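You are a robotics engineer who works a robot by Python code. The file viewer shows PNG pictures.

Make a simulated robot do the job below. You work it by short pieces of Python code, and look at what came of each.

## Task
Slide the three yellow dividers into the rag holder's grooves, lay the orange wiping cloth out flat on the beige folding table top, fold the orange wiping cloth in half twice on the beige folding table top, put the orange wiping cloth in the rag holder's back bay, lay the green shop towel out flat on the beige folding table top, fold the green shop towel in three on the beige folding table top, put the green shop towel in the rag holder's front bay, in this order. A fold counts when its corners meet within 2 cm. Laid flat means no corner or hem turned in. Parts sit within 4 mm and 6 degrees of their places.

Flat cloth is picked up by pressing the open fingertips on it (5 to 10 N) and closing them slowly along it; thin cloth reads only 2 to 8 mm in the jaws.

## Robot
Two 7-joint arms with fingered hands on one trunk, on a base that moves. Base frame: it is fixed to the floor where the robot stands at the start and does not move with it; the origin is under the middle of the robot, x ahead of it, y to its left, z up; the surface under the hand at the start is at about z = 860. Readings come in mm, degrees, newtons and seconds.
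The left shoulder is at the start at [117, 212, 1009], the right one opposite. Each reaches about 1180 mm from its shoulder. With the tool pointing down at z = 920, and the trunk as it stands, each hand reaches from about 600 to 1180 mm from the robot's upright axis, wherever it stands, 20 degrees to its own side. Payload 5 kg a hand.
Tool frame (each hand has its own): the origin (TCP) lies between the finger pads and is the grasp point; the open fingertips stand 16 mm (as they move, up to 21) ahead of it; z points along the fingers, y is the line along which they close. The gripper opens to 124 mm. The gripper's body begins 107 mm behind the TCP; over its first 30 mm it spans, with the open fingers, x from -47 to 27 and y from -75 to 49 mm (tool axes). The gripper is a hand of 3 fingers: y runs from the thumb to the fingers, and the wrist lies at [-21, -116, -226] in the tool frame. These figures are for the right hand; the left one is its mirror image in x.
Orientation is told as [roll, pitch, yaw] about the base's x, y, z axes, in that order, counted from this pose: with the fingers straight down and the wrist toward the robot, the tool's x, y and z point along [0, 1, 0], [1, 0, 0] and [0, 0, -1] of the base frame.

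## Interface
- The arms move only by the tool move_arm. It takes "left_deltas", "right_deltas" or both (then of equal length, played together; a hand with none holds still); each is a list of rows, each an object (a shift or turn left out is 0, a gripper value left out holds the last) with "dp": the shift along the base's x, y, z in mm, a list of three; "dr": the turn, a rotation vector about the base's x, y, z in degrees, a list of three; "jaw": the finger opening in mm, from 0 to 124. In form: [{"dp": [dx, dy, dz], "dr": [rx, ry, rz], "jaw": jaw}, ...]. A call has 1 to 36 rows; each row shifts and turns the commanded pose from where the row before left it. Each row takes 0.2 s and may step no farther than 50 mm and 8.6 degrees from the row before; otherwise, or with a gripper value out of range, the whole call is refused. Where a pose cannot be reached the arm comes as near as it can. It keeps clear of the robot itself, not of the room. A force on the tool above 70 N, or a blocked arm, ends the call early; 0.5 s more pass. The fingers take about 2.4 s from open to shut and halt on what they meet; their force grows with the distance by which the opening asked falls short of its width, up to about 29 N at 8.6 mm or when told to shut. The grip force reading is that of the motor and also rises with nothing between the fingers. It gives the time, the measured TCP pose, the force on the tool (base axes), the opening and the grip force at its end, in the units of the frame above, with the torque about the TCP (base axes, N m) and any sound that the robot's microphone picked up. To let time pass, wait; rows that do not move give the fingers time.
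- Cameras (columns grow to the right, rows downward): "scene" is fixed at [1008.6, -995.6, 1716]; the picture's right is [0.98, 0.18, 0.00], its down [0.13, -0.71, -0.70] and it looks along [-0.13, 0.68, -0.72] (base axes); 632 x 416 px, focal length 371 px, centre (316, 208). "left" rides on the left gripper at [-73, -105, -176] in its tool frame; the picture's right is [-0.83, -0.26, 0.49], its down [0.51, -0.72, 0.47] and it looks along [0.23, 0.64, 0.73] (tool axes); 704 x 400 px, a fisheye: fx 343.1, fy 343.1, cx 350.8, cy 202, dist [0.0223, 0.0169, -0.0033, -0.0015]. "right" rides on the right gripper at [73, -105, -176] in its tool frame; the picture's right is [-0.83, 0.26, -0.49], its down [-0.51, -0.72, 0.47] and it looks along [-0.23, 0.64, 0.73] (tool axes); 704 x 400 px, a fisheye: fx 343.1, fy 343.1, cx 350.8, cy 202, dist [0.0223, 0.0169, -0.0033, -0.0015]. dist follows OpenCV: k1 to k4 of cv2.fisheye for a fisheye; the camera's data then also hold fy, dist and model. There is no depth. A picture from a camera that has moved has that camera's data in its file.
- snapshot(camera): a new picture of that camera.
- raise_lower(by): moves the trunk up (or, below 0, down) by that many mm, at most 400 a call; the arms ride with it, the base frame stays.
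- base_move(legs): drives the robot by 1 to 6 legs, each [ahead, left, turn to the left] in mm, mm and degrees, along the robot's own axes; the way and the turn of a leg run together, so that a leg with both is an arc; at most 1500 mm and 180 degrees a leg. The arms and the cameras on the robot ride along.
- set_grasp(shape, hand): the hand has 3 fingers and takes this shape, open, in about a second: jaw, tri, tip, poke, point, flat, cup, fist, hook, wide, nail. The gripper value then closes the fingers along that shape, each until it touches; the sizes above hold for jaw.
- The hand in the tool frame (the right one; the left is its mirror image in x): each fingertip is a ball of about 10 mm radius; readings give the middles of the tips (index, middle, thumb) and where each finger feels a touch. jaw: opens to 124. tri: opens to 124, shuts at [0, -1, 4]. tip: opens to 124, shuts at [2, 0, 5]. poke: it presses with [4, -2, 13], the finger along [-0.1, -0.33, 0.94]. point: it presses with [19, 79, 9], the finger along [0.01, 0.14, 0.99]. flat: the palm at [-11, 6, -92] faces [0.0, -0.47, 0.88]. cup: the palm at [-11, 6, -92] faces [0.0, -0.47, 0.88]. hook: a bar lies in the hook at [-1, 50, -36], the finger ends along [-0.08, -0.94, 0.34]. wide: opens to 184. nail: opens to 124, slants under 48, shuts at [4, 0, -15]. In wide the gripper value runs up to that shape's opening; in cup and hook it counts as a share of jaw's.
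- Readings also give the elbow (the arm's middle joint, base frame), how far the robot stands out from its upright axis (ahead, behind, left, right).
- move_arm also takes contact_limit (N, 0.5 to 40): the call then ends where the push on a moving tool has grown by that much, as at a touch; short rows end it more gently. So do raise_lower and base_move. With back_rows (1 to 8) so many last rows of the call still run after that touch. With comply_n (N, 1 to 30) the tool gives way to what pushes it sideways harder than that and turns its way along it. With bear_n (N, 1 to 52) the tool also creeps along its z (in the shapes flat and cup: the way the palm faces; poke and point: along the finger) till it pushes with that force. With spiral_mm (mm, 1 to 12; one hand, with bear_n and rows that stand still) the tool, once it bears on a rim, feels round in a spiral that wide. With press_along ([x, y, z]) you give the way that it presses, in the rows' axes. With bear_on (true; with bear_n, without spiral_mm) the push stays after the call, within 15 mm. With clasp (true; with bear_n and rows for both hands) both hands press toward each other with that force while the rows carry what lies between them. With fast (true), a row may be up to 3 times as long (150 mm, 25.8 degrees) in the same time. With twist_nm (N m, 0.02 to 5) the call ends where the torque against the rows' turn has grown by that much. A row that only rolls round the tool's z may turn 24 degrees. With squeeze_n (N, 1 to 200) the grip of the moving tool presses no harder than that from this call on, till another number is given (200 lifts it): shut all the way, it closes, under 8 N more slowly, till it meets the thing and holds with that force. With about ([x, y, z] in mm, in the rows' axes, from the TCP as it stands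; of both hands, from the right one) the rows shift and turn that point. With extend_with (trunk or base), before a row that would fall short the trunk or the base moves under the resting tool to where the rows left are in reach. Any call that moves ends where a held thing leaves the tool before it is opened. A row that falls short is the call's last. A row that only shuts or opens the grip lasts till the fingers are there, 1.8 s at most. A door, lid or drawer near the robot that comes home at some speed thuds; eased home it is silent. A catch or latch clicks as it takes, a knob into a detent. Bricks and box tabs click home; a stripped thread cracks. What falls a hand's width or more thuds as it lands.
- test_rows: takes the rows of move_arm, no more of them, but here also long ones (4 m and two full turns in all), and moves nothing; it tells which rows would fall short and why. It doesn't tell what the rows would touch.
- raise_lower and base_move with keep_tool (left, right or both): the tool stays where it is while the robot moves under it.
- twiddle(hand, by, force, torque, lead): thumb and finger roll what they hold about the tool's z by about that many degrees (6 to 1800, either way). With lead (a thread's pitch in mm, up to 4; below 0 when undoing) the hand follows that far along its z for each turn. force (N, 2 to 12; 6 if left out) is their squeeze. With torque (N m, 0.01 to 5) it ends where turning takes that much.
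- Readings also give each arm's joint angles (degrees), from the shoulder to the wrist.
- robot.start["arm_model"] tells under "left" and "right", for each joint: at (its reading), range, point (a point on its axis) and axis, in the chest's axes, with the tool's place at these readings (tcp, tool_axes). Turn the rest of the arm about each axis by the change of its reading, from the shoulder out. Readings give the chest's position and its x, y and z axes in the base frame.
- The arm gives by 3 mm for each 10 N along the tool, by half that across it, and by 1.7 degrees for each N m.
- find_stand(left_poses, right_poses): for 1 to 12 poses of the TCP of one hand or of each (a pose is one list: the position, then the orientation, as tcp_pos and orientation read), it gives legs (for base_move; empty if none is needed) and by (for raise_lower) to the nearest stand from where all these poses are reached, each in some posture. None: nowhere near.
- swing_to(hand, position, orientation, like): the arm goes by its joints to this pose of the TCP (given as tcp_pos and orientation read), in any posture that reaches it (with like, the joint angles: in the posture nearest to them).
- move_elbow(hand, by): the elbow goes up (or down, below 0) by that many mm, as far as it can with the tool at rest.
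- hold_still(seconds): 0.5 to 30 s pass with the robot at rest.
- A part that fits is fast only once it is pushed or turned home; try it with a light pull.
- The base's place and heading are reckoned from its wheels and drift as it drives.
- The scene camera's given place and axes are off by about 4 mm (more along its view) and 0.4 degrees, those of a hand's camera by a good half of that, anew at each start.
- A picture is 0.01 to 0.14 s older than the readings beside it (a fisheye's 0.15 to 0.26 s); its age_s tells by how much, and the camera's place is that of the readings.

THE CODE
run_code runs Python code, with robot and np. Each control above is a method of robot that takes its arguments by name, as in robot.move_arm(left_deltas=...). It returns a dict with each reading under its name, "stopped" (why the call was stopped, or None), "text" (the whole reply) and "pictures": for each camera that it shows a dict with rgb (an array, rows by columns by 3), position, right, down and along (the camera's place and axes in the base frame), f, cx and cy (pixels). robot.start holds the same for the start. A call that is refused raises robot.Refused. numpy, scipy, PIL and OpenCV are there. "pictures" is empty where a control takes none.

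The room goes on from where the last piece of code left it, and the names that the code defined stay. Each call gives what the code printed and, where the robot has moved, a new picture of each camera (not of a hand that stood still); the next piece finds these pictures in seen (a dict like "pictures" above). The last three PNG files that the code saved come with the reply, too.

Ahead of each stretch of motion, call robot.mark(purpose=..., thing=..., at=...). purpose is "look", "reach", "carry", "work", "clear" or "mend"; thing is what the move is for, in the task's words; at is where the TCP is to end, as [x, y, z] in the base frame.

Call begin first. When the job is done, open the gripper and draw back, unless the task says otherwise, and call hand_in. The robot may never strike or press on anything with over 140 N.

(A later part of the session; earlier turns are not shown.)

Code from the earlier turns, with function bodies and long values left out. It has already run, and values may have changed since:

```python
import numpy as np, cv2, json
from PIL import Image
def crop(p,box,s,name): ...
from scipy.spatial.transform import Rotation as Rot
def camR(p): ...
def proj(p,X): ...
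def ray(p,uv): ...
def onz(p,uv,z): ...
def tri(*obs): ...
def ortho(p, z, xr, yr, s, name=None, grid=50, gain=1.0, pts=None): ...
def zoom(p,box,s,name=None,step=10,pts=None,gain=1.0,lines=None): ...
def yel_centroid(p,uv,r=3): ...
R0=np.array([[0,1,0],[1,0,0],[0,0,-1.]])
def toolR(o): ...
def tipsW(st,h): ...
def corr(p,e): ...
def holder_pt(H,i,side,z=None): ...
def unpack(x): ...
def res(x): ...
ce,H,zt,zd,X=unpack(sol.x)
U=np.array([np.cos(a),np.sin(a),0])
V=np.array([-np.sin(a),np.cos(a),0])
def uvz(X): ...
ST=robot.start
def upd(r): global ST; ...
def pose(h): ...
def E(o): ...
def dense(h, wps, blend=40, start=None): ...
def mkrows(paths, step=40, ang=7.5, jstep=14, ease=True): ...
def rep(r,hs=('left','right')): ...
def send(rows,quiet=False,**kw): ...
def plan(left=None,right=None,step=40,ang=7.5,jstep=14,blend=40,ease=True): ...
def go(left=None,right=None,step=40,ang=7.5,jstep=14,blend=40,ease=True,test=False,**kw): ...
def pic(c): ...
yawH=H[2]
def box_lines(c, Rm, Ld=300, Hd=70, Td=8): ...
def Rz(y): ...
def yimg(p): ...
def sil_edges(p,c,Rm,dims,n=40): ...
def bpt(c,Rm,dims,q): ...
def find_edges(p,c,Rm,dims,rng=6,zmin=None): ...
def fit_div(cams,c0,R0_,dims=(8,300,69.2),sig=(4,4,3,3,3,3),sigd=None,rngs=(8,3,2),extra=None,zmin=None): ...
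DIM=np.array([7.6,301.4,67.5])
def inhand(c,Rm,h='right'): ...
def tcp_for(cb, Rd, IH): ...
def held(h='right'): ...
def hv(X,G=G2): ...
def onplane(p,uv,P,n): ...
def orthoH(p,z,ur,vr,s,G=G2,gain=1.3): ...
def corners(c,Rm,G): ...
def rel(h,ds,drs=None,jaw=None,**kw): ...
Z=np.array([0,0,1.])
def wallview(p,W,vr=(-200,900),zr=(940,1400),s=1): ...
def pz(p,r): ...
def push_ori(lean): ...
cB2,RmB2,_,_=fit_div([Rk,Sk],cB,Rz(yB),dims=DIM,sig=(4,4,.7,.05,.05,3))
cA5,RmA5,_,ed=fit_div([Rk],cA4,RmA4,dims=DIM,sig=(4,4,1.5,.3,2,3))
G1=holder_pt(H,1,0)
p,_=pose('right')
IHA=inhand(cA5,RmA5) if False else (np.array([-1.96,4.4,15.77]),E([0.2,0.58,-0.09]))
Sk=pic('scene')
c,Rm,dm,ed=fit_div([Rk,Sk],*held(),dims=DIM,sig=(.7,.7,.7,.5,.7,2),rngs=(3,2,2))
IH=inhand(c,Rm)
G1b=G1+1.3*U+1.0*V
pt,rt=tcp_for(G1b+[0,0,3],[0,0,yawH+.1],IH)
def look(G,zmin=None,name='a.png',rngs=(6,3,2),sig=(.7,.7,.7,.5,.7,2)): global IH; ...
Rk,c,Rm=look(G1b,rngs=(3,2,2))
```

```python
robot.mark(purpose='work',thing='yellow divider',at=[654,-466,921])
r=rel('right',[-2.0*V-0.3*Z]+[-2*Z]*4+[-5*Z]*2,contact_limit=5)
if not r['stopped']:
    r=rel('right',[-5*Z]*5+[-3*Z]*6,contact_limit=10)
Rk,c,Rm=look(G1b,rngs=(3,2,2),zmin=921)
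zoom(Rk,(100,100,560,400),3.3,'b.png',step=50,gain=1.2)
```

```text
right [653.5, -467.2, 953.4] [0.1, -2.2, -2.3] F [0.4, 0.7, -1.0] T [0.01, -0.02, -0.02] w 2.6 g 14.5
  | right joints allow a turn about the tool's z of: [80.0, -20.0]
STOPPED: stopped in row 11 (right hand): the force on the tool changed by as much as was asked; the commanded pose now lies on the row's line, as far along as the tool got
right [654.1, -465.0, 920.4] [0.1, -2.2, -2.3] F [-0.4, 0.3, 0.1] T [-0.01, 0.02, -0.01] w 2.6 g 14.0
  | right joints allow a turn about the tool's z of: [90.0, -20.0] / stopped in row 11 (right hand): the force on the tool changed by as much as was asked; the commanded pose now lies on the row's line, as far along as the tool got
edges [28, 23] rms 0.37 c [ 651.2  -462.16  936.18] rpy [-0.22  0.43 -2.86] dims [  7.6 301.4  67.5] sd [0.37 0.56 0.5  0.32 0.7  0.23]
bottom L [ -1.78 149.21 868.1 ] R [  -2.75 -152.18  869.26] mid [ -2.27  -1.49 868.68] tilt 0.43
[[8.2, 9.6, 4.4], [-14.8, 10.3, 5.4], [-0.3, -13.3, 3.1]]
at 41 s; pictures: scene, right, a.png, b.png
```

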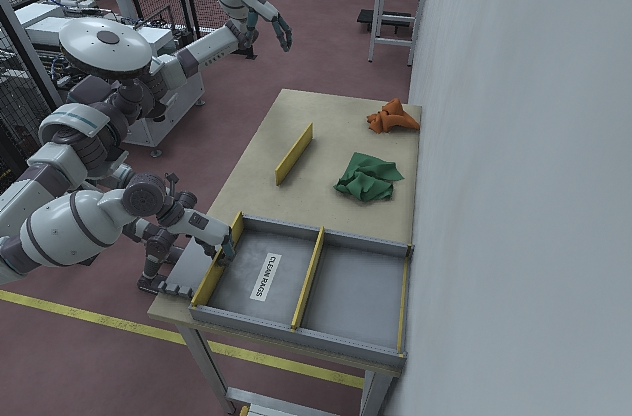

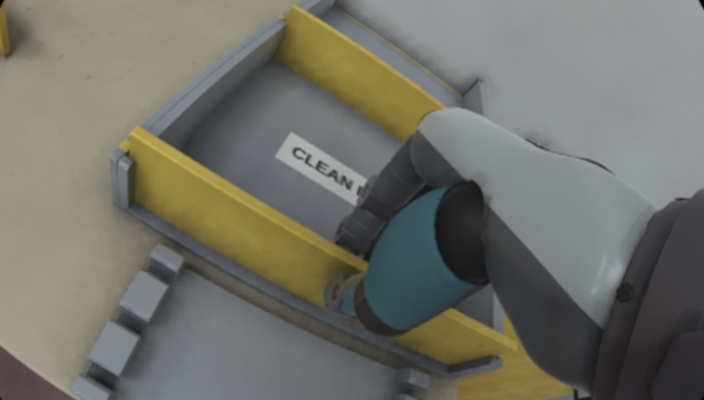

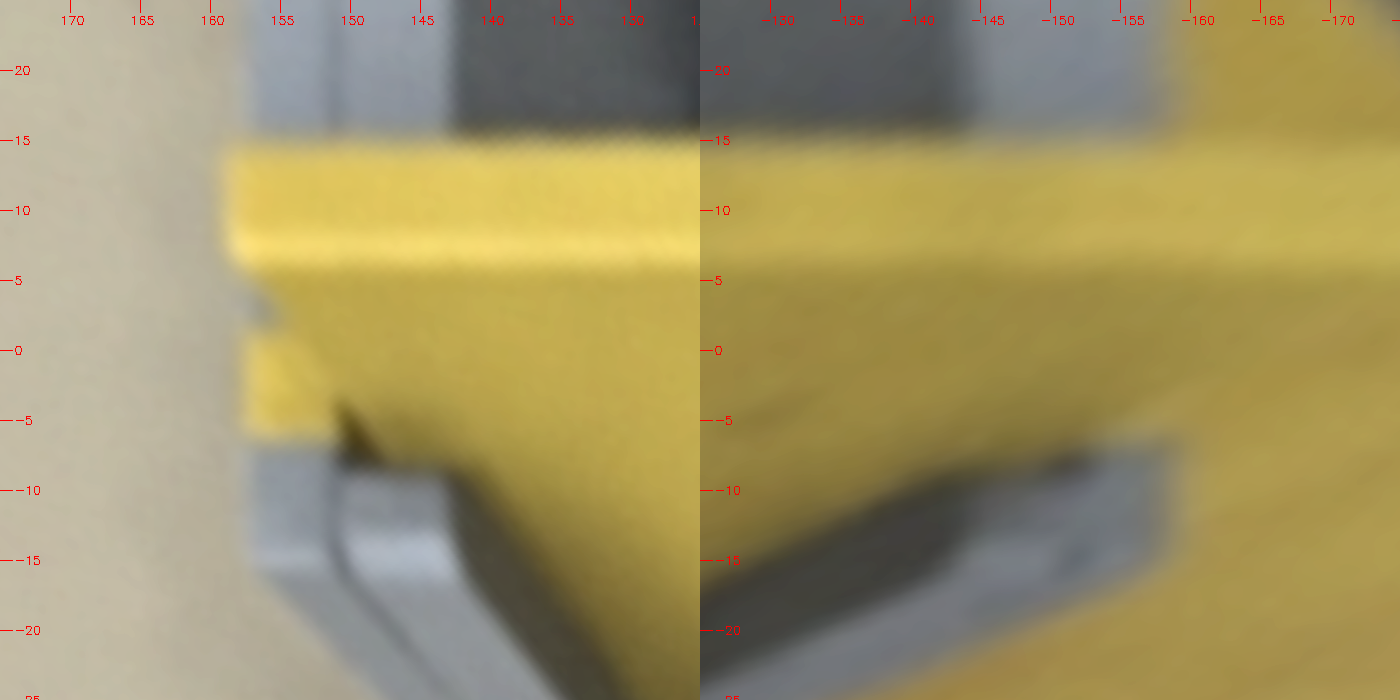

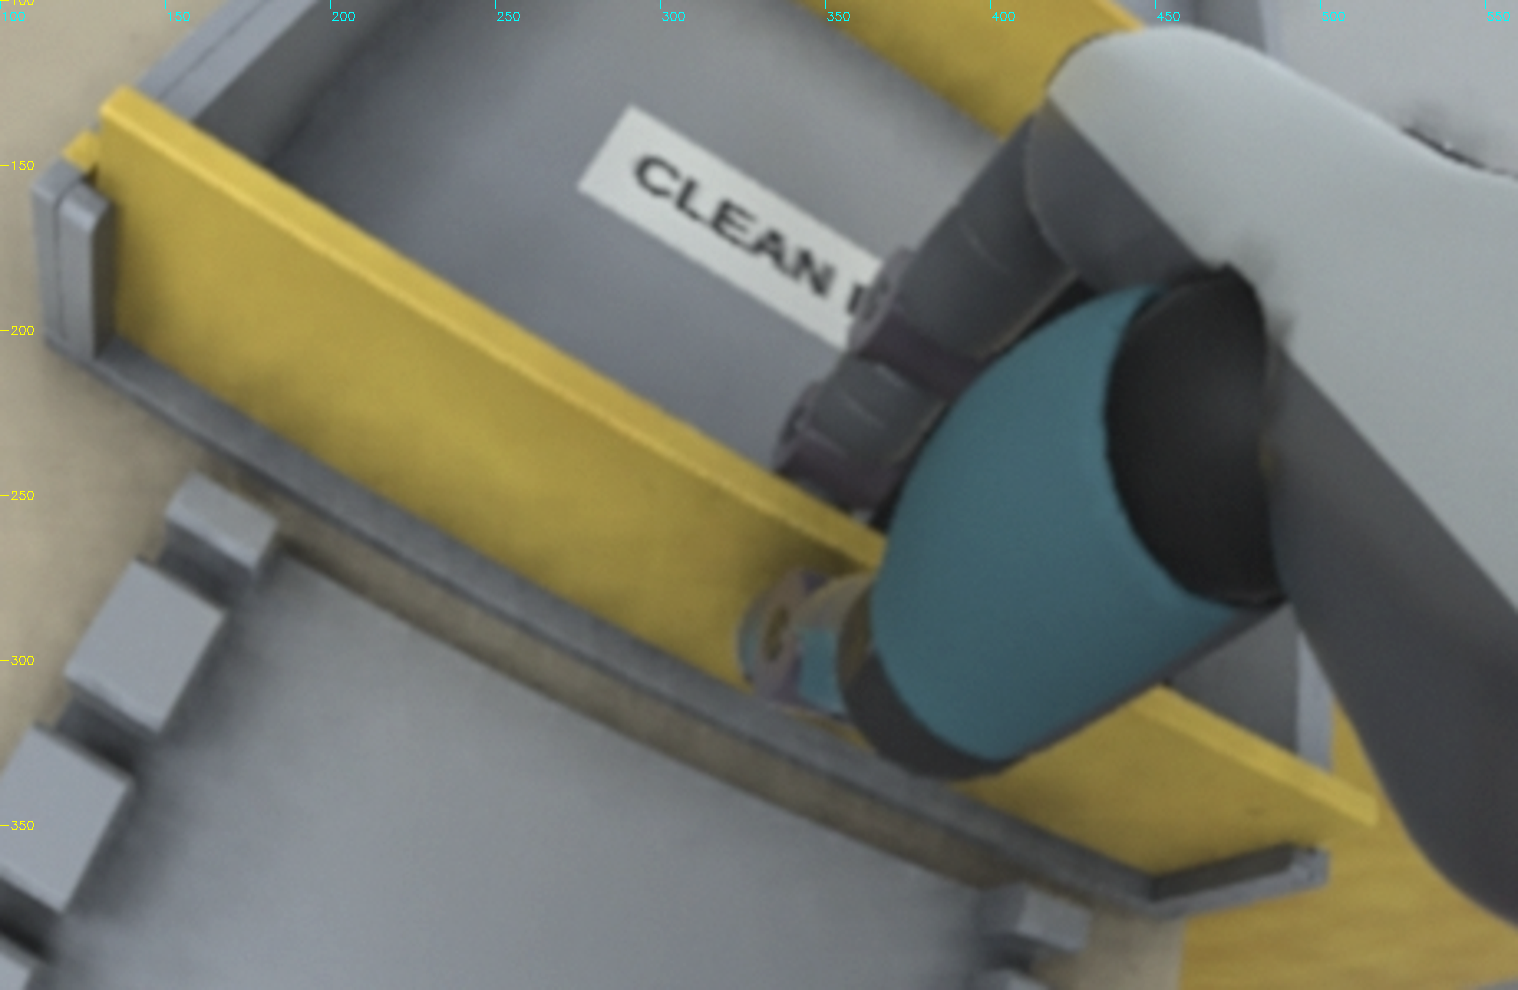

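```python
robot.mark(purpose='clear',thing='yellow divider',at=[654,-465,990])
r=rel('right',[0*Z],jaw=[28],quiet=True)
yB2=Rot.from_matrix(RmB2).as_euler('xyz',degrees=True)[2]
robot.mark(purpose='reach',thing='yellow divider',at=[739.5,39,913])
p,_=pose('right')
r=go(right=[(p+[0,0,80],None,36),([739.5,39,1000],[0,0,yB2],40),([739.5,39,958],None,40)],blend=45)
Rk=pic('right'); Sk=pic('scene')
cB3,RmB3,_,_=fit_div([Rk,Sk],cB2,RmB2,dims=DIM,sig=(4,4,.7,.05,.05,3))
```

```text
right [738.0, 39.7, 955.7] [0.1, 0.1, -11.3] F [0.5, 0.7, -0.2] T [0.04, -0.01, 0.05] w 38.8 g 0.1
  | right joints allow a turn about the tool's z of: [280.0, -70.0]
edges [80, 53] rms 0.35 c [741.04  41.54 928.75] rpy [ -0.    -0.07 -11.44] dims [  7.6 301.4  67.5] sd [0.13 0.18 0.26 0.05 0.07 0.05]
at 47 s; pictures: scene, right
```

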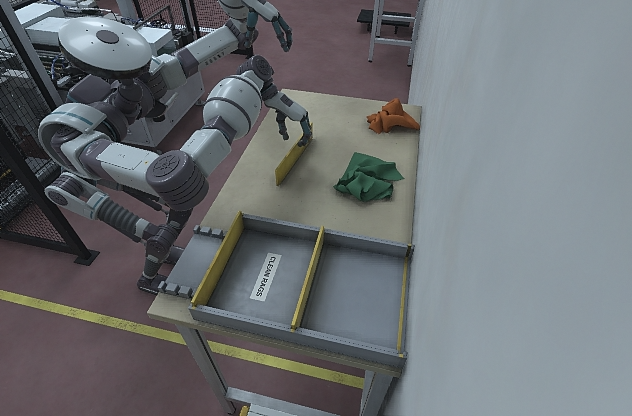

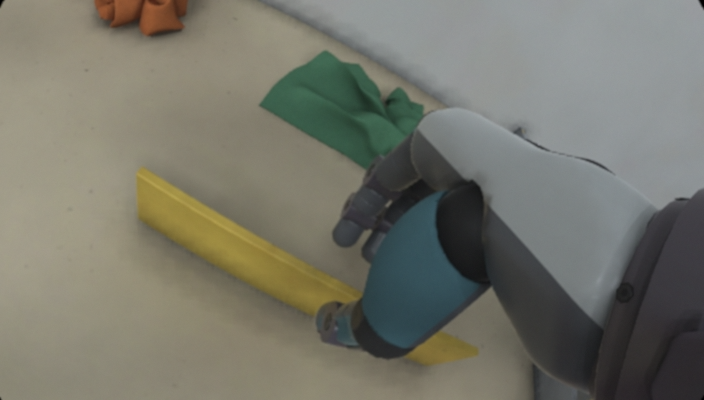

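```python
p,_=pose('right')
d=np.array([cB3[0]+1-p[0],cB3[1]-1.5-p[1],cB3[2]-15-p[2]])
r=rel('right',[d*.25,d*.35,d*.28,d*.12,0*Z],jaw=[36,32,28,26,0],squeeze_n=14)
print(r['right_fingertips'],r.get('right_touch'))
Rk=pic('right')
cB4,RmB4,_,ed=fit_div([Rk],cB3,RmB3,dims=DIM,sig=(4,4,1.5,.3,2,3))
IH=inhand(cB4,RmB4); print(IH[0],IH[1].as_euler('xyz',degrees=True))
if len(ed[0][1])>50 and r['right_grasp_force']>8:
    robot.mark(purpose='carry',thing='yellow divider',at=[1080,-482,972])
    p,_=pose('right')
    r=go(right=[(p+[0,0,105],None),([900,-270,1025],[0,0,yawH])],blend=45)
    print(ST['right_joint angles'],ST['stands out'])
```

```text
right [743.6, 39.4, 915.3] [0.1, 0.1, -11.3] F [0.9, 0.7, -0.3] T [0.01, -0.01, 0.01] w 3.6 g 14.0
  | right joints allow a turn about the tool's z of: [280.0, -70.0]
[[7.8, 8.6, 5.2], [-15.8, 10.2, 4.9], [0.0, -15.3, 2.8]] [[8.3, 1.6, 4.9], [-15.0, 2.2, 5.6], [0.5, -5.8, 3.2]]
edges [82] rms 0.33 c [738.47  40.12 928.6 ] rpy [ -0.05  -2.74 -11.46] dims [  7.6 301.4  67.5] sd [0.21 0.46 0.33 0.2  0.11 0.1 ]
[-5.2  -0.28 13.29] [-0.15 -2.84 -0.16]
right [899.5, -269.4, 1026.1] [0.0, 0.0, -2.8] F [0.4, -0.2, -2.1] T [0.01, 0.05, -0.01] w 2.6 g 14.0
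  | right joints allow a turn about the tool's z of: [120.0, -30.0]
[140.6, 47.2, -76.6, 88.1, -108.6, 84.3, -137.6] [960.0, 304.0, 707.0, 627.0]
at 52 s; pictures: scene, right
```

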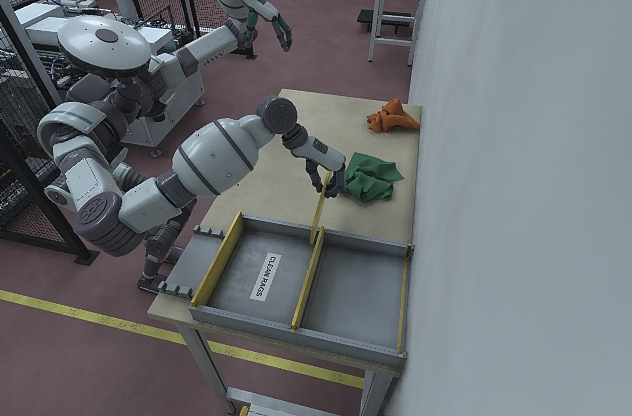

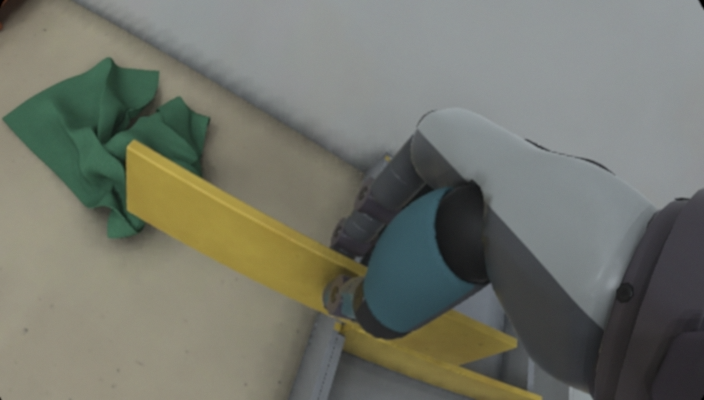

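```python
r=upd(robot.base_move(legs=[[110,-170,0]])); rep(r); print(r['robot x, y, heading'],r['chest position'],r['right_joint angles'])
Rk=pic('right'); Sk=pic('scene')
c,Rm,dm,ed=fit_div([Rk],*held(),dims=DIM,sig=(1.5,1.5,1.5,2,3,3),rngs=(8,4,2))
IH=inhand(c,Rm); print(IH[0],IH[1].as_euler('xyz',degrees=True))
mpts=[holder_pt(H,i,s) for i in(1,2,3) for s in(1,-1)]
zoom(Rk,(0,0,600,400),2.5,'a.png',lines=[proj(Rk,l) for l in box_lines(c,Rm,DIM[1],DIM[2],DIM[0])],pts=proj(Rk,mpts),step=50,gain=1.2)
zoom(Sk,(310,170,420,330),7,'b.png',lines=[proj(Sk,l) for l in box_lines(c,Rm,DIM[1],DIM[2],DIM[0])],gain=1.3)
```

```text
left [699.9, 119.9, 1160.3] [0.0, 0.0, 0.1] F [-0.1, -0.2, 0.2] T [-0.01, -0.03, 0.02] w 123.4 g 0.0
right [1009.5, -438.0, 1026.3] [-0.1, -0.1, -2.7] F [0.1, -0.6, -1.8] T [-0.06, 0.0, -0.01] w 2.6 g 14.1
[109.5, -173.5, -0.0] [209.7, -171.2, 1025.6] [140.6, 47.2, -76.7, 88.2, -108.7, 84.3, -137.6]
edges [85] rms 0.4 c [1005.95 -436.26 1039.5 ] rpy [-0.38  3.81 -1.16] dims [  7.6 301.4  67.5] sd [0.2  0.5  0.36 0.23 0.13 0.12]
[-3.61  1.55 13.21] [-0.27  3.91  1.55]
at 55 s; pictures: scene, right, left, a.png, b.png
```

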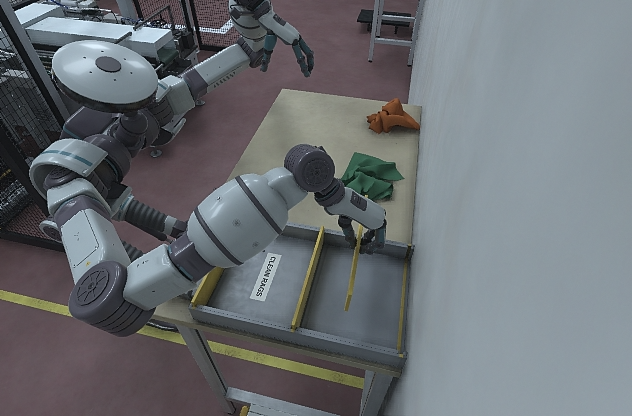

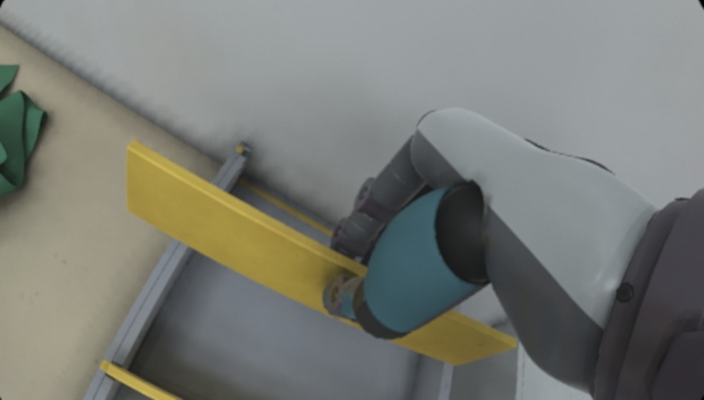

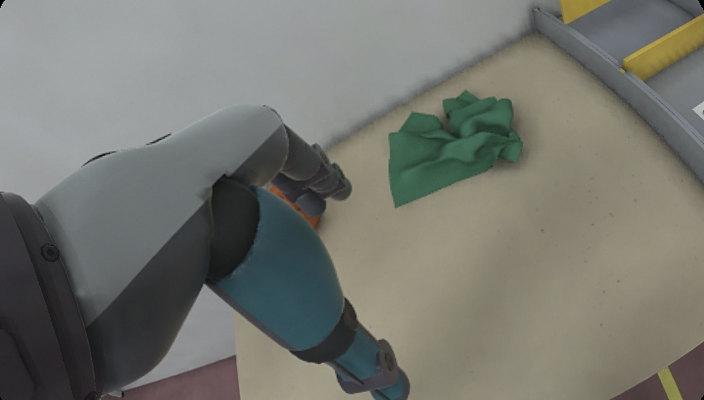

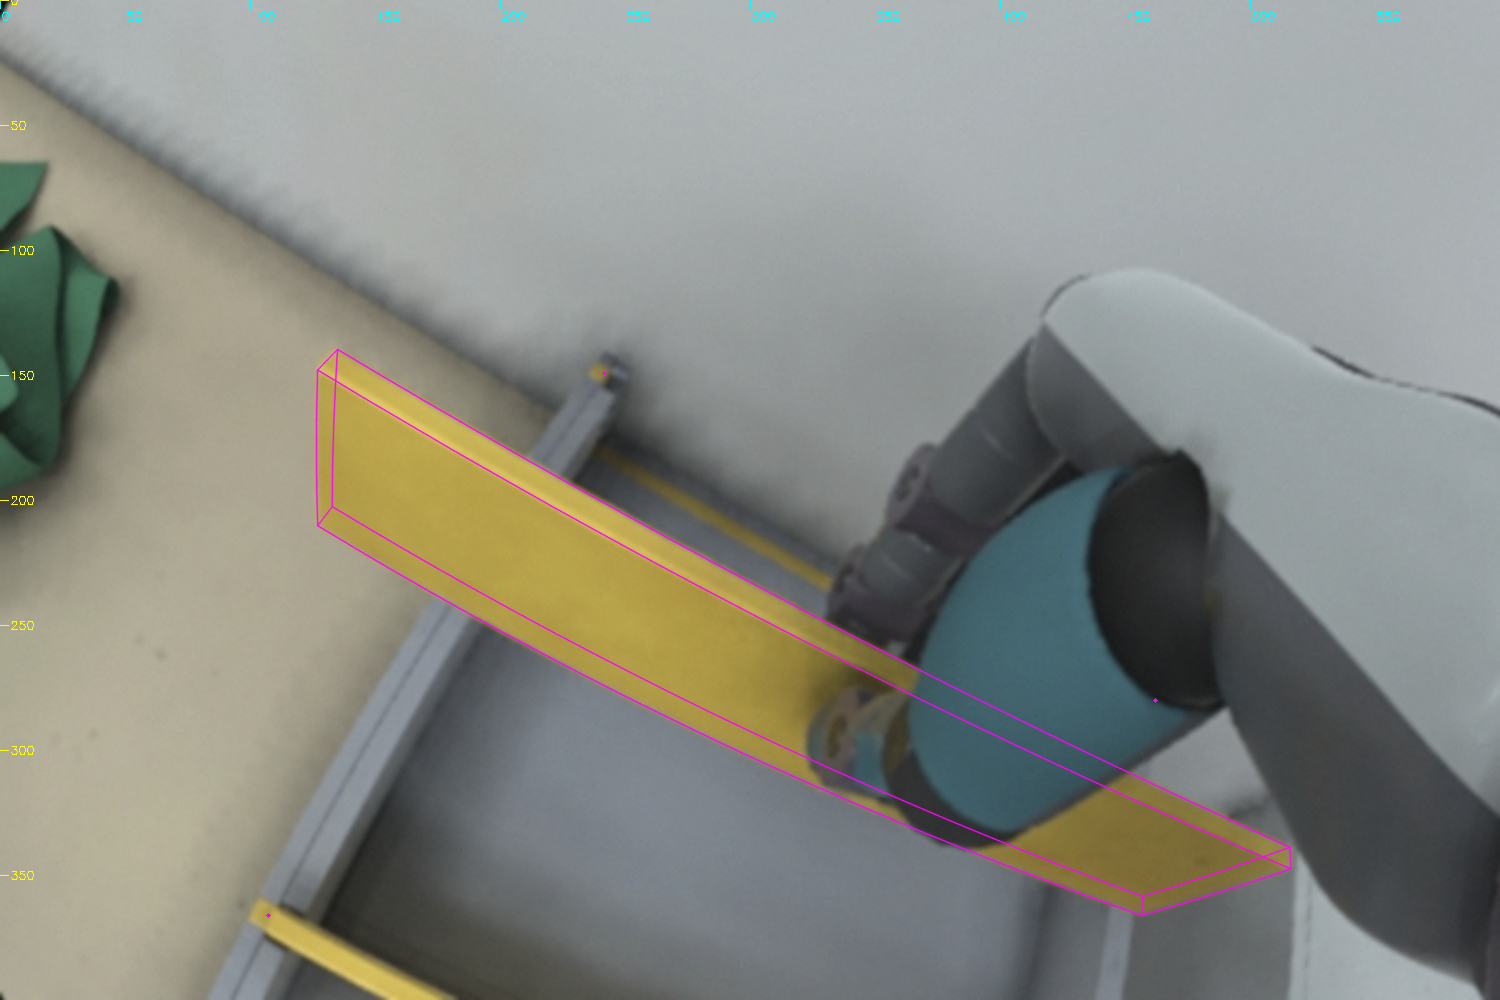

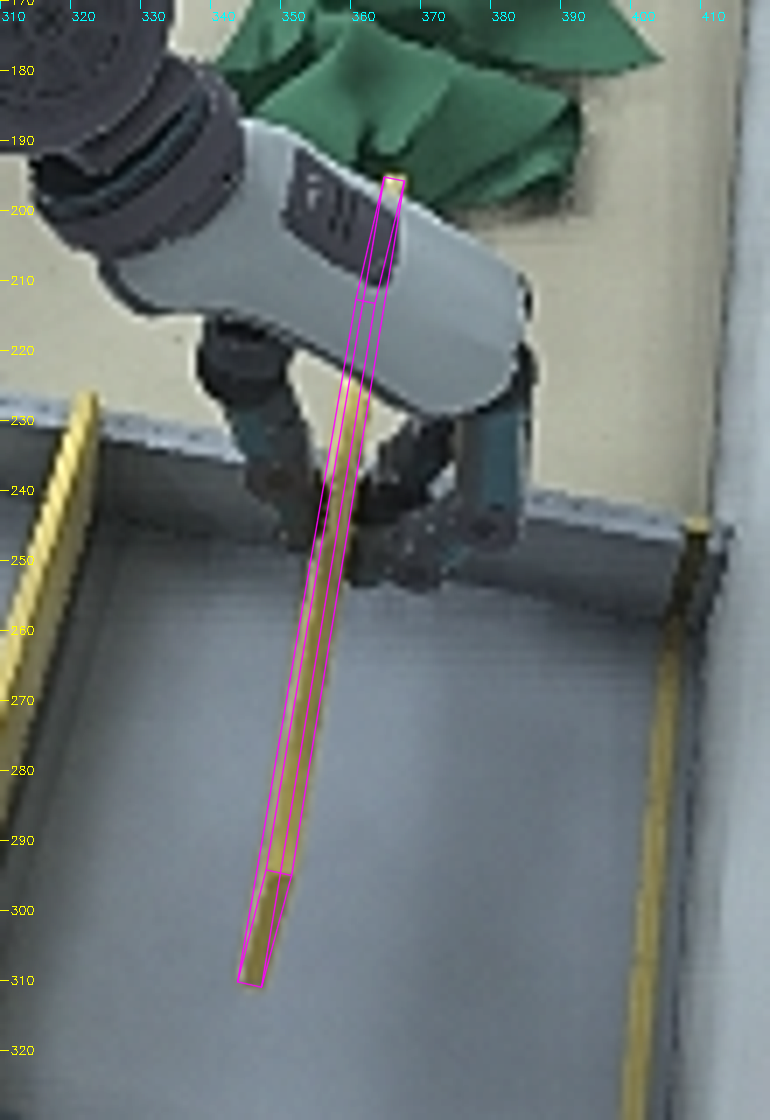

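```python
G3=holder_pt(H,3,0)
GS=G3-56*U
pt,rt=tcp_for(GS+[0,0,5]+1.5*V,[0,0,yawH],IH); print(pt,rt.as_euler('xyz',degrees=True))
robot.mark(purpose='carry',thing='yellow divider',at=[float(v) for v in pt-[0,0,5]])
r=go(right=[(pt+[0,0,22],rt),(pt,None)],step=22,blend=20)
Rk,c,Rm=look(GS,rngs=(6,3,2))
zoom(Rk,(60,60,600,400),2.8,'b.png',lines=[proj(Rk,l) for l in box_lines(c,Rm,DIM[1],DIM[2],DIM[0])],pts=proj(Rk,mpts),step=50,gain=1.2)
zoom(pic('scene'),(340,190,430,370),6,'c.png',gain=1.3)
```

```text
[1085.22 -482.32  977.92] [ 0.38 -3.9  -4.25]
right [1086.7, -482.2, 976.8] [0.6, -3.7, -4.0] F [-0.6, -0.3, -1.6] T [0.01, -0.04, -0.02] w 3.0 g 14.5
  | right joints allow a turn about the tool's z of: [120.0, -20.0]
edges [83, 45] rms 0.49 c [1080.87 -481.15  989.44] rpy [-1.63 -0.57 -3.84] dims [  7.6 301.4  67.5] sd [0.22 0.45 0.29 0.2  0.12 0.12]
bottom L [  3.79 149.54 917.67] R [  -2.42 -151.67  926.27] mid [  0.68  -1.06 921.97] tilt -0.57
[[9.6, 8.0, 4.6], [-15.7, 9.3, 3.4], [1.1, -14.8, 2.9]]
at 56 s; pictures: scene, right, a.png, b.png, c.png
```

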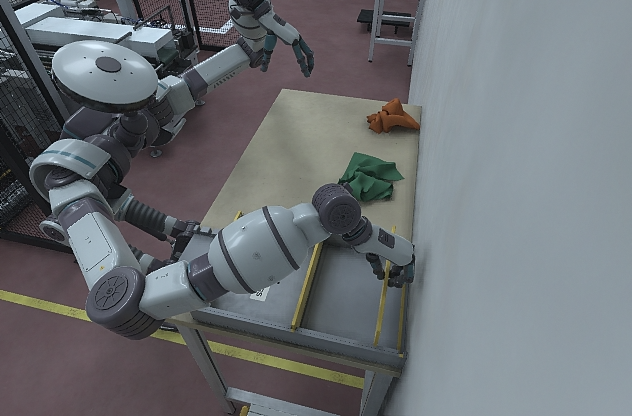

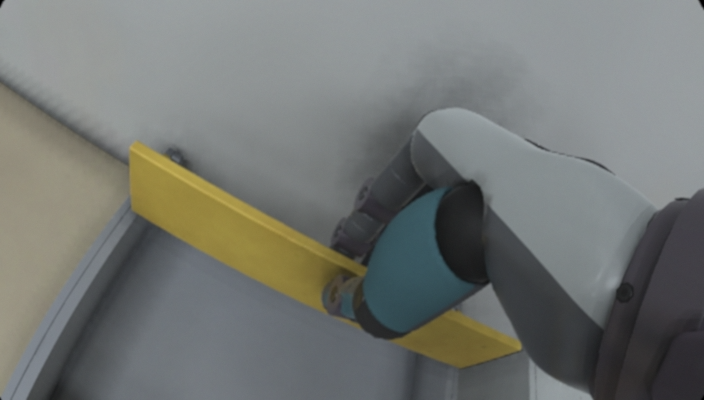

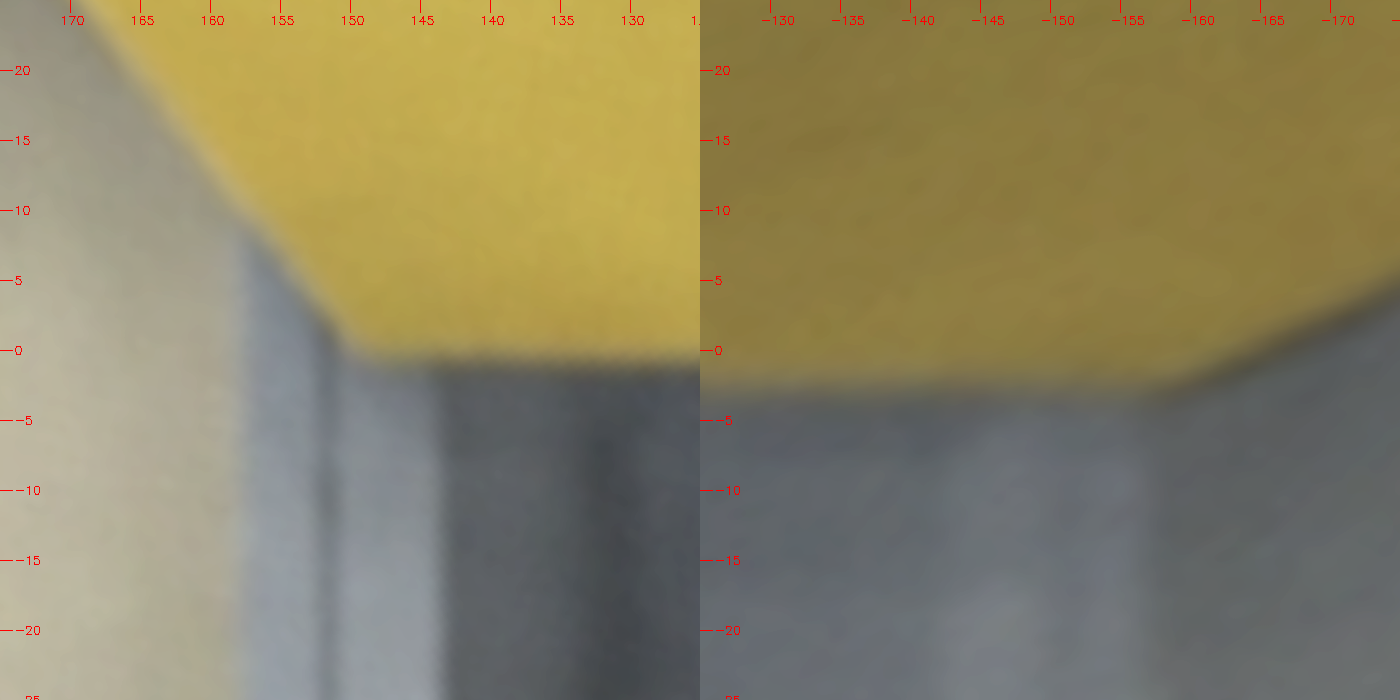

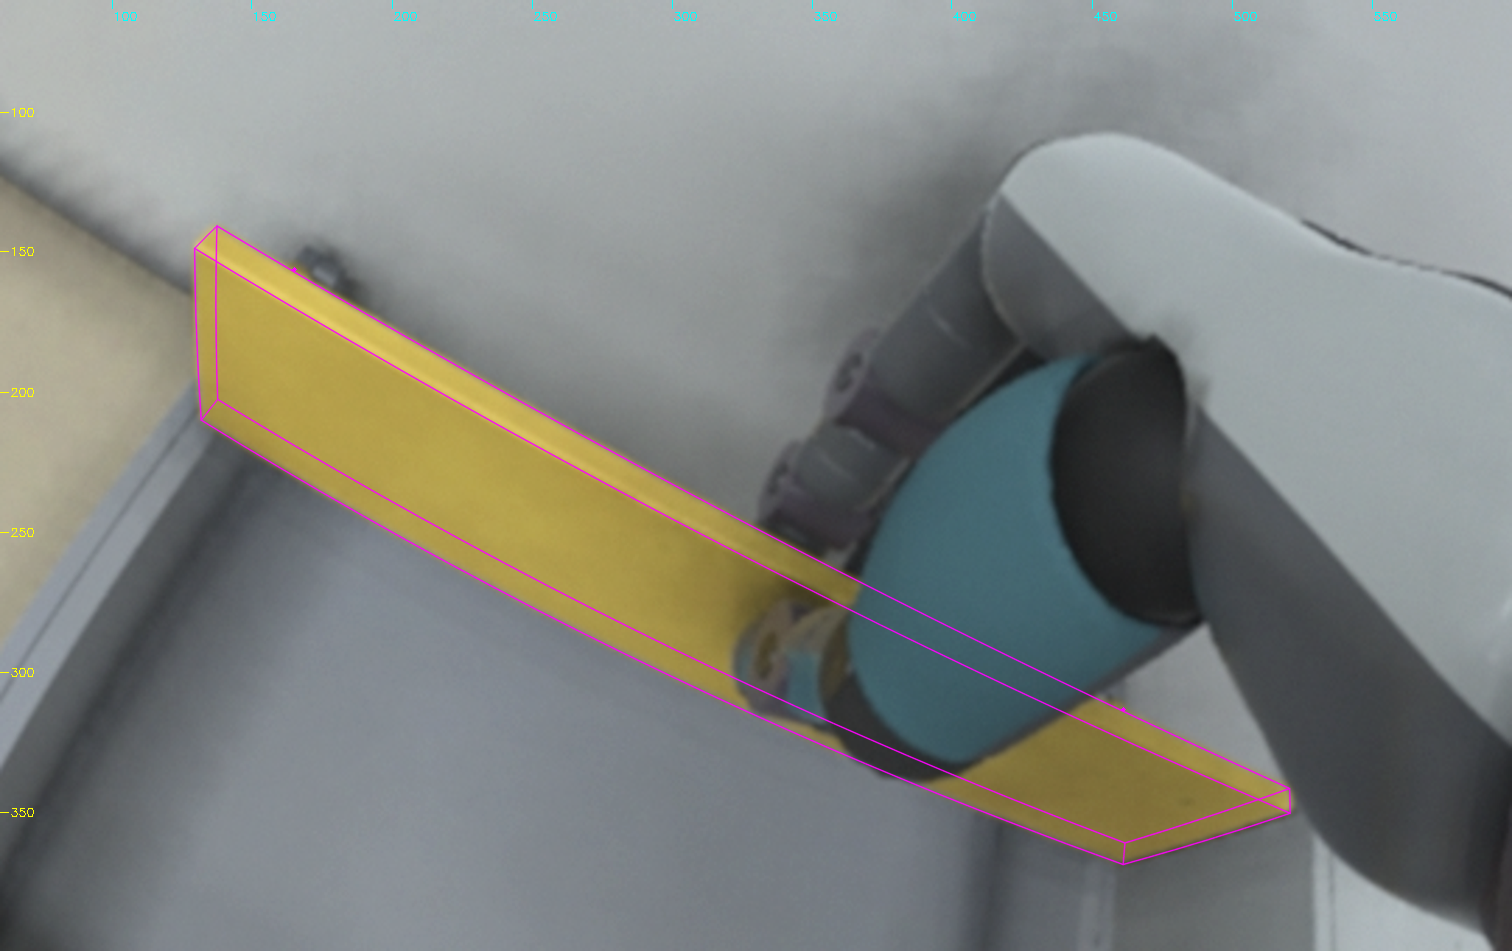

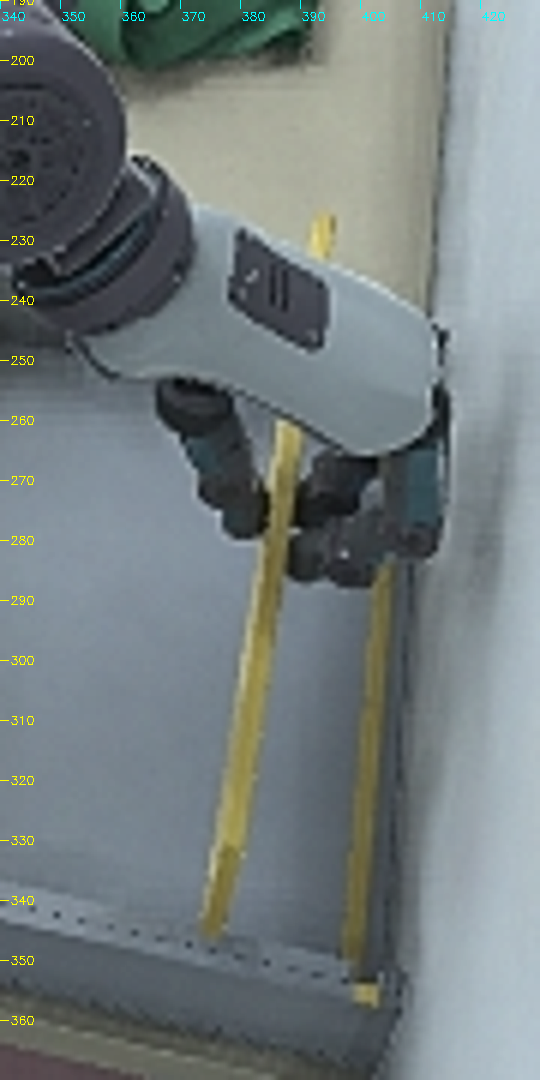

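```python
r=rel('right',[-0.5*U,-0.5*U-1*Z]+[-1.5*Z]*6,drs=[[0.8,0.2,0.55],[0.8,0.2,0.55]]+[[0,0,0]]*6,contact_limit=3)
Rk,c,Rm=look(GS,rngs=(6,3,2))
zoom(pic('scene'),(340,190,430,370),6,'c.png',gain=1.3)
```

```text
STOPPED: stopped in row 7 (right hand): the force on the tool changed by as much as was asked; the commanded pose now lies on the row's line, as far along as the tool got
right [1084.7, -482.5, 973.1] [2.3, -3.4, -3.2] F [0.3, -0.7, -0.1] T [-0.02, -0.02, -0.01] w 2.8 g 14.3
  | right joints allow a turn about the tool's z of: [120.0, -20.0] / stopped in row 7 (right hand): the force on the tool changed by as much as was asked; the commanded pose now lies on the row's line, as far along as the tool got
edges [75, 46] rms 0.34 c [1080.81 -481.51  986.27] rpy [ 0.08 -0.13 -2.24] dims [  7.6 301.4  67.5] sd [0.2  0.43 0.28 0.19 0.12 0.11]
bottom L [ -0.99 151.31 919.  ] R [   1.33 -150.08  918.55] mid [  0.17   0.61 918.77] tilt -0.13
[[9.6, 8.0, 4.6], [-15.7, 9.3, 3.4], [0.2, -15.2, 3.6]]
at 58 s; pictures: scene, right, a.png, c.png
```

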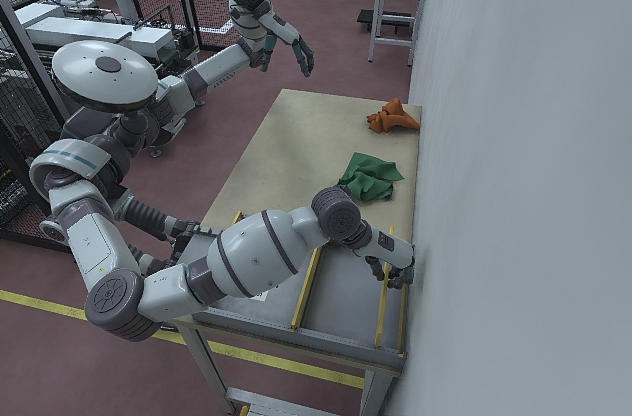

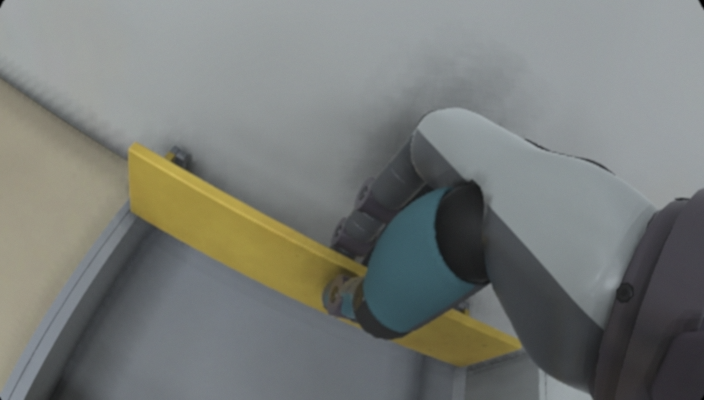

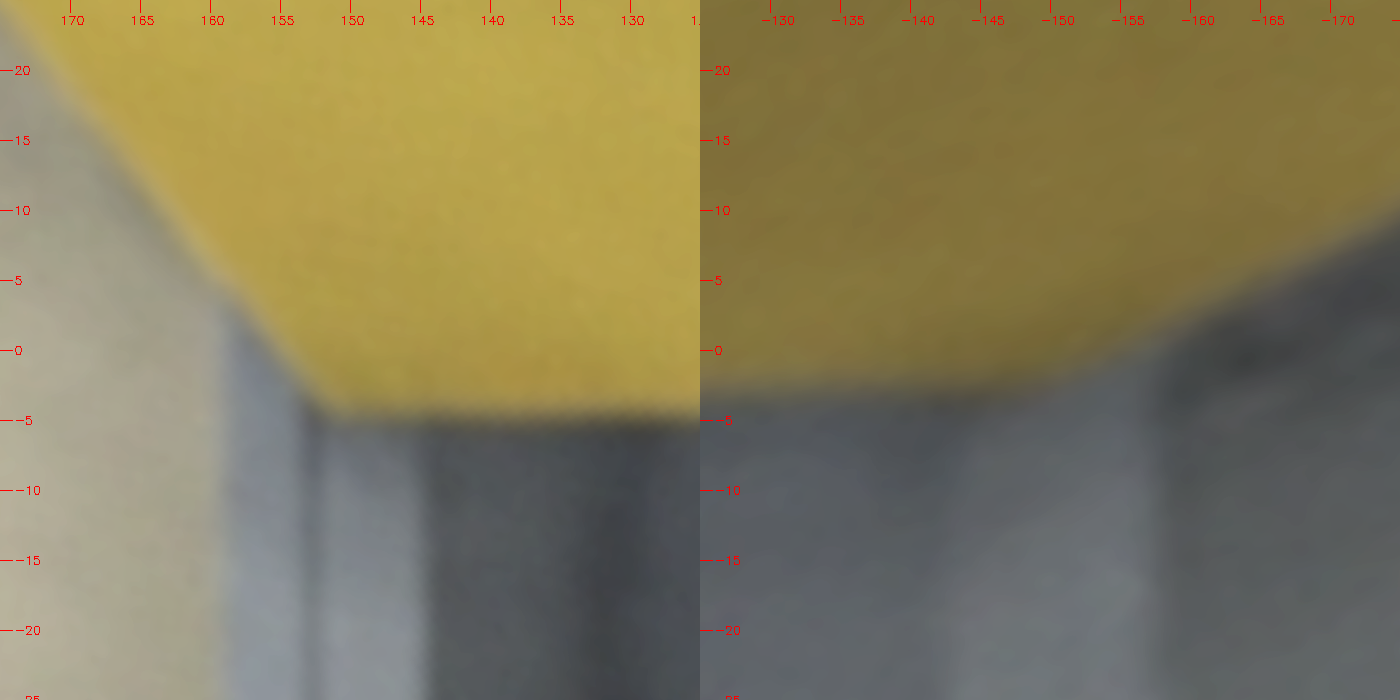

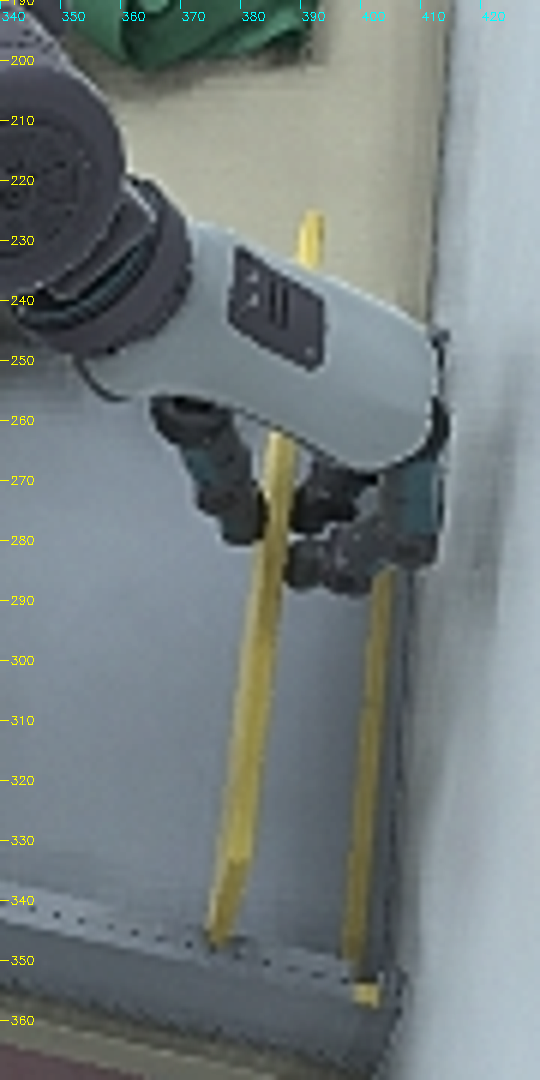

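```python
robot.mark(purpose='clear',thing='yellow divider',at=[1080,-482,1020])
r=rel('right',[0*Z,0*Z,-1*U,-1*U,-1*U,0*Z],jaw=[4,8,12,17,22,25])
print(r['right_fingertips'],r.get('right_touch'))
cS,RmS=c,Rm
Rk=pic('right'); Sk=pic('scene')
c,Rm,dm,ed=fit_div([Rk,Sk],cS,RmS,dims=DIM,sig=(3,2,1.5,.3,3,3),rngs=(8,4,2)); corners(c,Rm,GS)
zoom(Sk,(340,190,430,370),6,'c.png',gain=1.3)
```

```text
right [1081.8, -483.3, 975.2] [2.3, -3.4, -3.2] F [-0.3, -0.3, 0.3] T [-0.01, -0.03, -0.03] w 25.1 g 0.1
  | right joints allow a turn about the tool's z of: [120.0, -20.0]
[[8.8, 21.9, 4.6], [-16.0, 22.2, 5.6], [0.0, -23.4, 2.1]] None
edges [74, 57] rms 0.28 c [1080.35 -481.5   986.59] rpy [ 0.01  0.23 -2.33] dims [  7.6 301.4  67.5] sd [0.22 0.42 0.28 0.18 0.13 0.11]
bottom L [ -1.65 151.2  919.12] R [   0.2  -150.19  919.07] mid [ -0.72   0.51 919.1 ] tilt 0.23
at 60 s; pictures: scene, right, c.png
```

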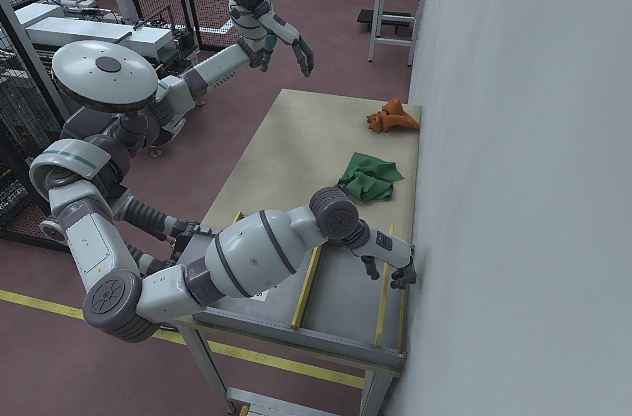

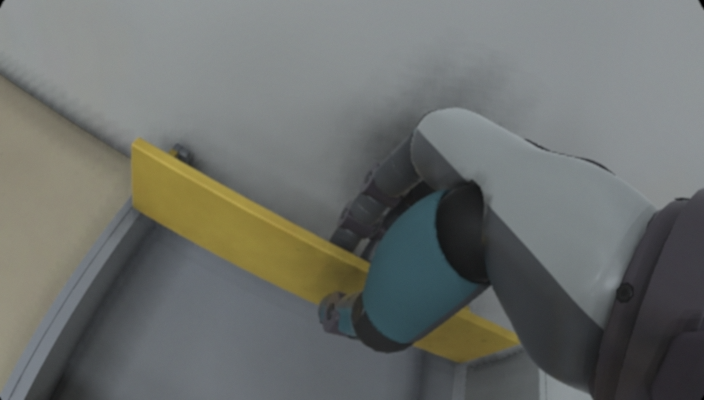

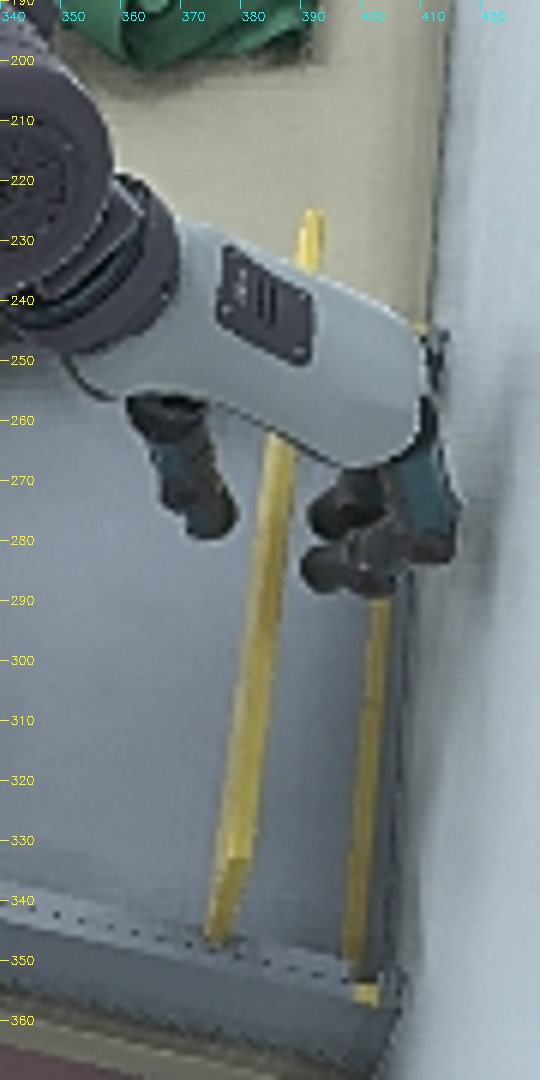

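```python
TI=np.array([8.8,71,4.2]); TT=np.array([0.1,-71.8,1.9])
rb=Rot.from_euler('z',yawH,degrees=True)*Rot.from_euler('y',-35,degrees=True)*Rot.from_euler('z',-90,degrees=True)
d=rb.apply(R0@(TI-TT)); d/=np.linalg.norm(d); ax=np.cross(d,-V); rpush=Rot.from_rotvec(ax/np.linalg.norm(ax)*np.arcsin(np.linalg.norm(ax)))*rb
mid=rpush.apply(R0@((TI+TT)/2)); print(rpush.as_euler('xyz',degrees=True),mid)
def hand_spheres(p,r,j,h='right'):
    a=j/2+10; s=[([8,a,5],10),([-16,a,5],10),([0,-a,3],10),([8,46+j*.27,-40],13),([-16,46+j*.27,-40],13),([8,max(24+j*.42,a),-3],11),([-16,max(24+j*.42,a),-3],11),([0,-28-j*.33,-30],13),([0,-45-j*.12,-75],18),
       ([10,35,-120],20),([-25,35,-120],20),([-8,-25,-140],35),([-15,-75,-185],40),([-21,-116,-226],55),([73,-105,-176],25)]
    C=np.array([q[0] for q in s],float)
    if h=='left': C[:,0]*=-1
    return p+r.apply(C@R0.T),np.array([q[1] for q in s])
def wall_clear(h,w,blend=40):
    P,Rr,J=dense(h,w,blend); m=1e9; zl=1e9
    for i in range(0,len(P),10):
        C,rad=hand_spheres(P[i],Rr[i],J[i],h); m=min(m,(17-((C-G3)@U+rad)).min()); zl=min(zl,(C[:,2]-rad).min())
    return round(m,1),round(zl,1)
p,r0=pose('right')
half=Rot.from_rotvec((rpush*r0.inv()).as_rotvec()*.45)*r0
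def ppush(u,z,v=0.5): return G3*[1,1,0]+u*U+v*V+z*Z-mid
w=[(p+[0,0,52],None,25),(ppush(-135,1045),half,70),(ppush(-125,1000),rpush,124),(ppush(-88,926),None,124)]
print(wall_clear('right',w,20))
P,Rr,J=dense('right',w,20); m=1e9
for i in range(205,len(P),5):
    C,rad=hand_spheres(P[i],Rr[i],J[i]); u=(C-G3)@U+56.5; dz=np.maximum(C[:,2]-986.5,0); m=min(m,(np.hypot(np.maximum(abs(u)-4,0),dz)-rad).min())
print('divider clearance',m)
go(right=w,blend=20,test=True)
```

```text
[ 34.96   1.24 -96.06] [ 5.41 -0.17  0.06]
(np.float64(8.6), np.float64(901.1))
divider clearance 16.939518369728447
18 rows
every row is in reach
right fingertips at the last pose, as now bent (base frame): [[1051.0, -502.0, 925.0], [1031.0, -499.0, 911.0], [1048.0, -455.0, 923.0]]
at 60 s; pictures: scene
```

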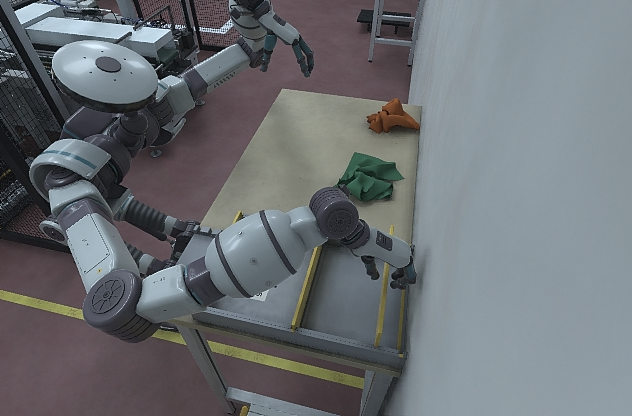

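```python
robot.mark(purpose='reach',thing='yellow divider',at=[float(v) for v in w[-1][0]])
r=go(right=w,blend=20,step=25,ang=7,jstep=10)
print(r['right_fingertips'],r['right_joint angles'],r['right_elbow'])
print([hv(t,G3) for t in tipsW(ST,'right')])
Rk=pic('right'); Sk=pic('scene')
c,Rm,dm,ed=fit_div([Rk,Sk],c,Rm,dims=DIM,sig=(3,2,1.5,.3,.5,3),rngs=(8,4,2)); corners(c,Rm,G3)
zoom(Rk,(0,0,704,400),2.2,'b.png',lines=[proj(Rk,l) for l in box_lines(c,Rm,DIM[1],DIM[2],DIM[0])],pts=proj(Rk,mpts+list(tipsW(ST,'right'))),step=50,gain=1.2)
zoom(Sk,(320,190,430,370),6,'c.png',gain=1.3,pts=proj(Sk,tipsW(ST,'right')))
```

```text
right [1041.8, -480.6, 923.6] [34.7, 1.2, -96.0] F [0.2, 0.4, -0.2] T [0.0, -0.02, 0.02] w 119.0 g 0.0
  | right joints allow a turn about the tool's z of: [250.0, -130.0]
[[9.4, 70.7, 4.0], [-15.7, 71.5, 5.1], [0.1, -72.7, 0.7]] [139.8, 41.6, -94.4, 92.7, -129.1, 105.5, -28.3] [605.9, -672.3, 1081.9]
[array([-89.11, -71.59, 924.18]), array([-109.11,  -70.91,  908.97]), array([-90.31,  72.14, 924.6 ])]
edges [74, 66] rms 0.5 c [1082.04 -473.57  991.05] rpy [-0.02 -0.77 -2.29] dims [  7.6 301.4  67.5] sd [0.51 1.6  0.78 0.2  0.19 0.11]
bottom L [-55.25 159.17 923.49] R [ -53.21 -142.22  923.62] mid [-54.23   8.48 923.55] tilt -0.77
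at 65 s; pictures: scene, right, b.png, c.png
```

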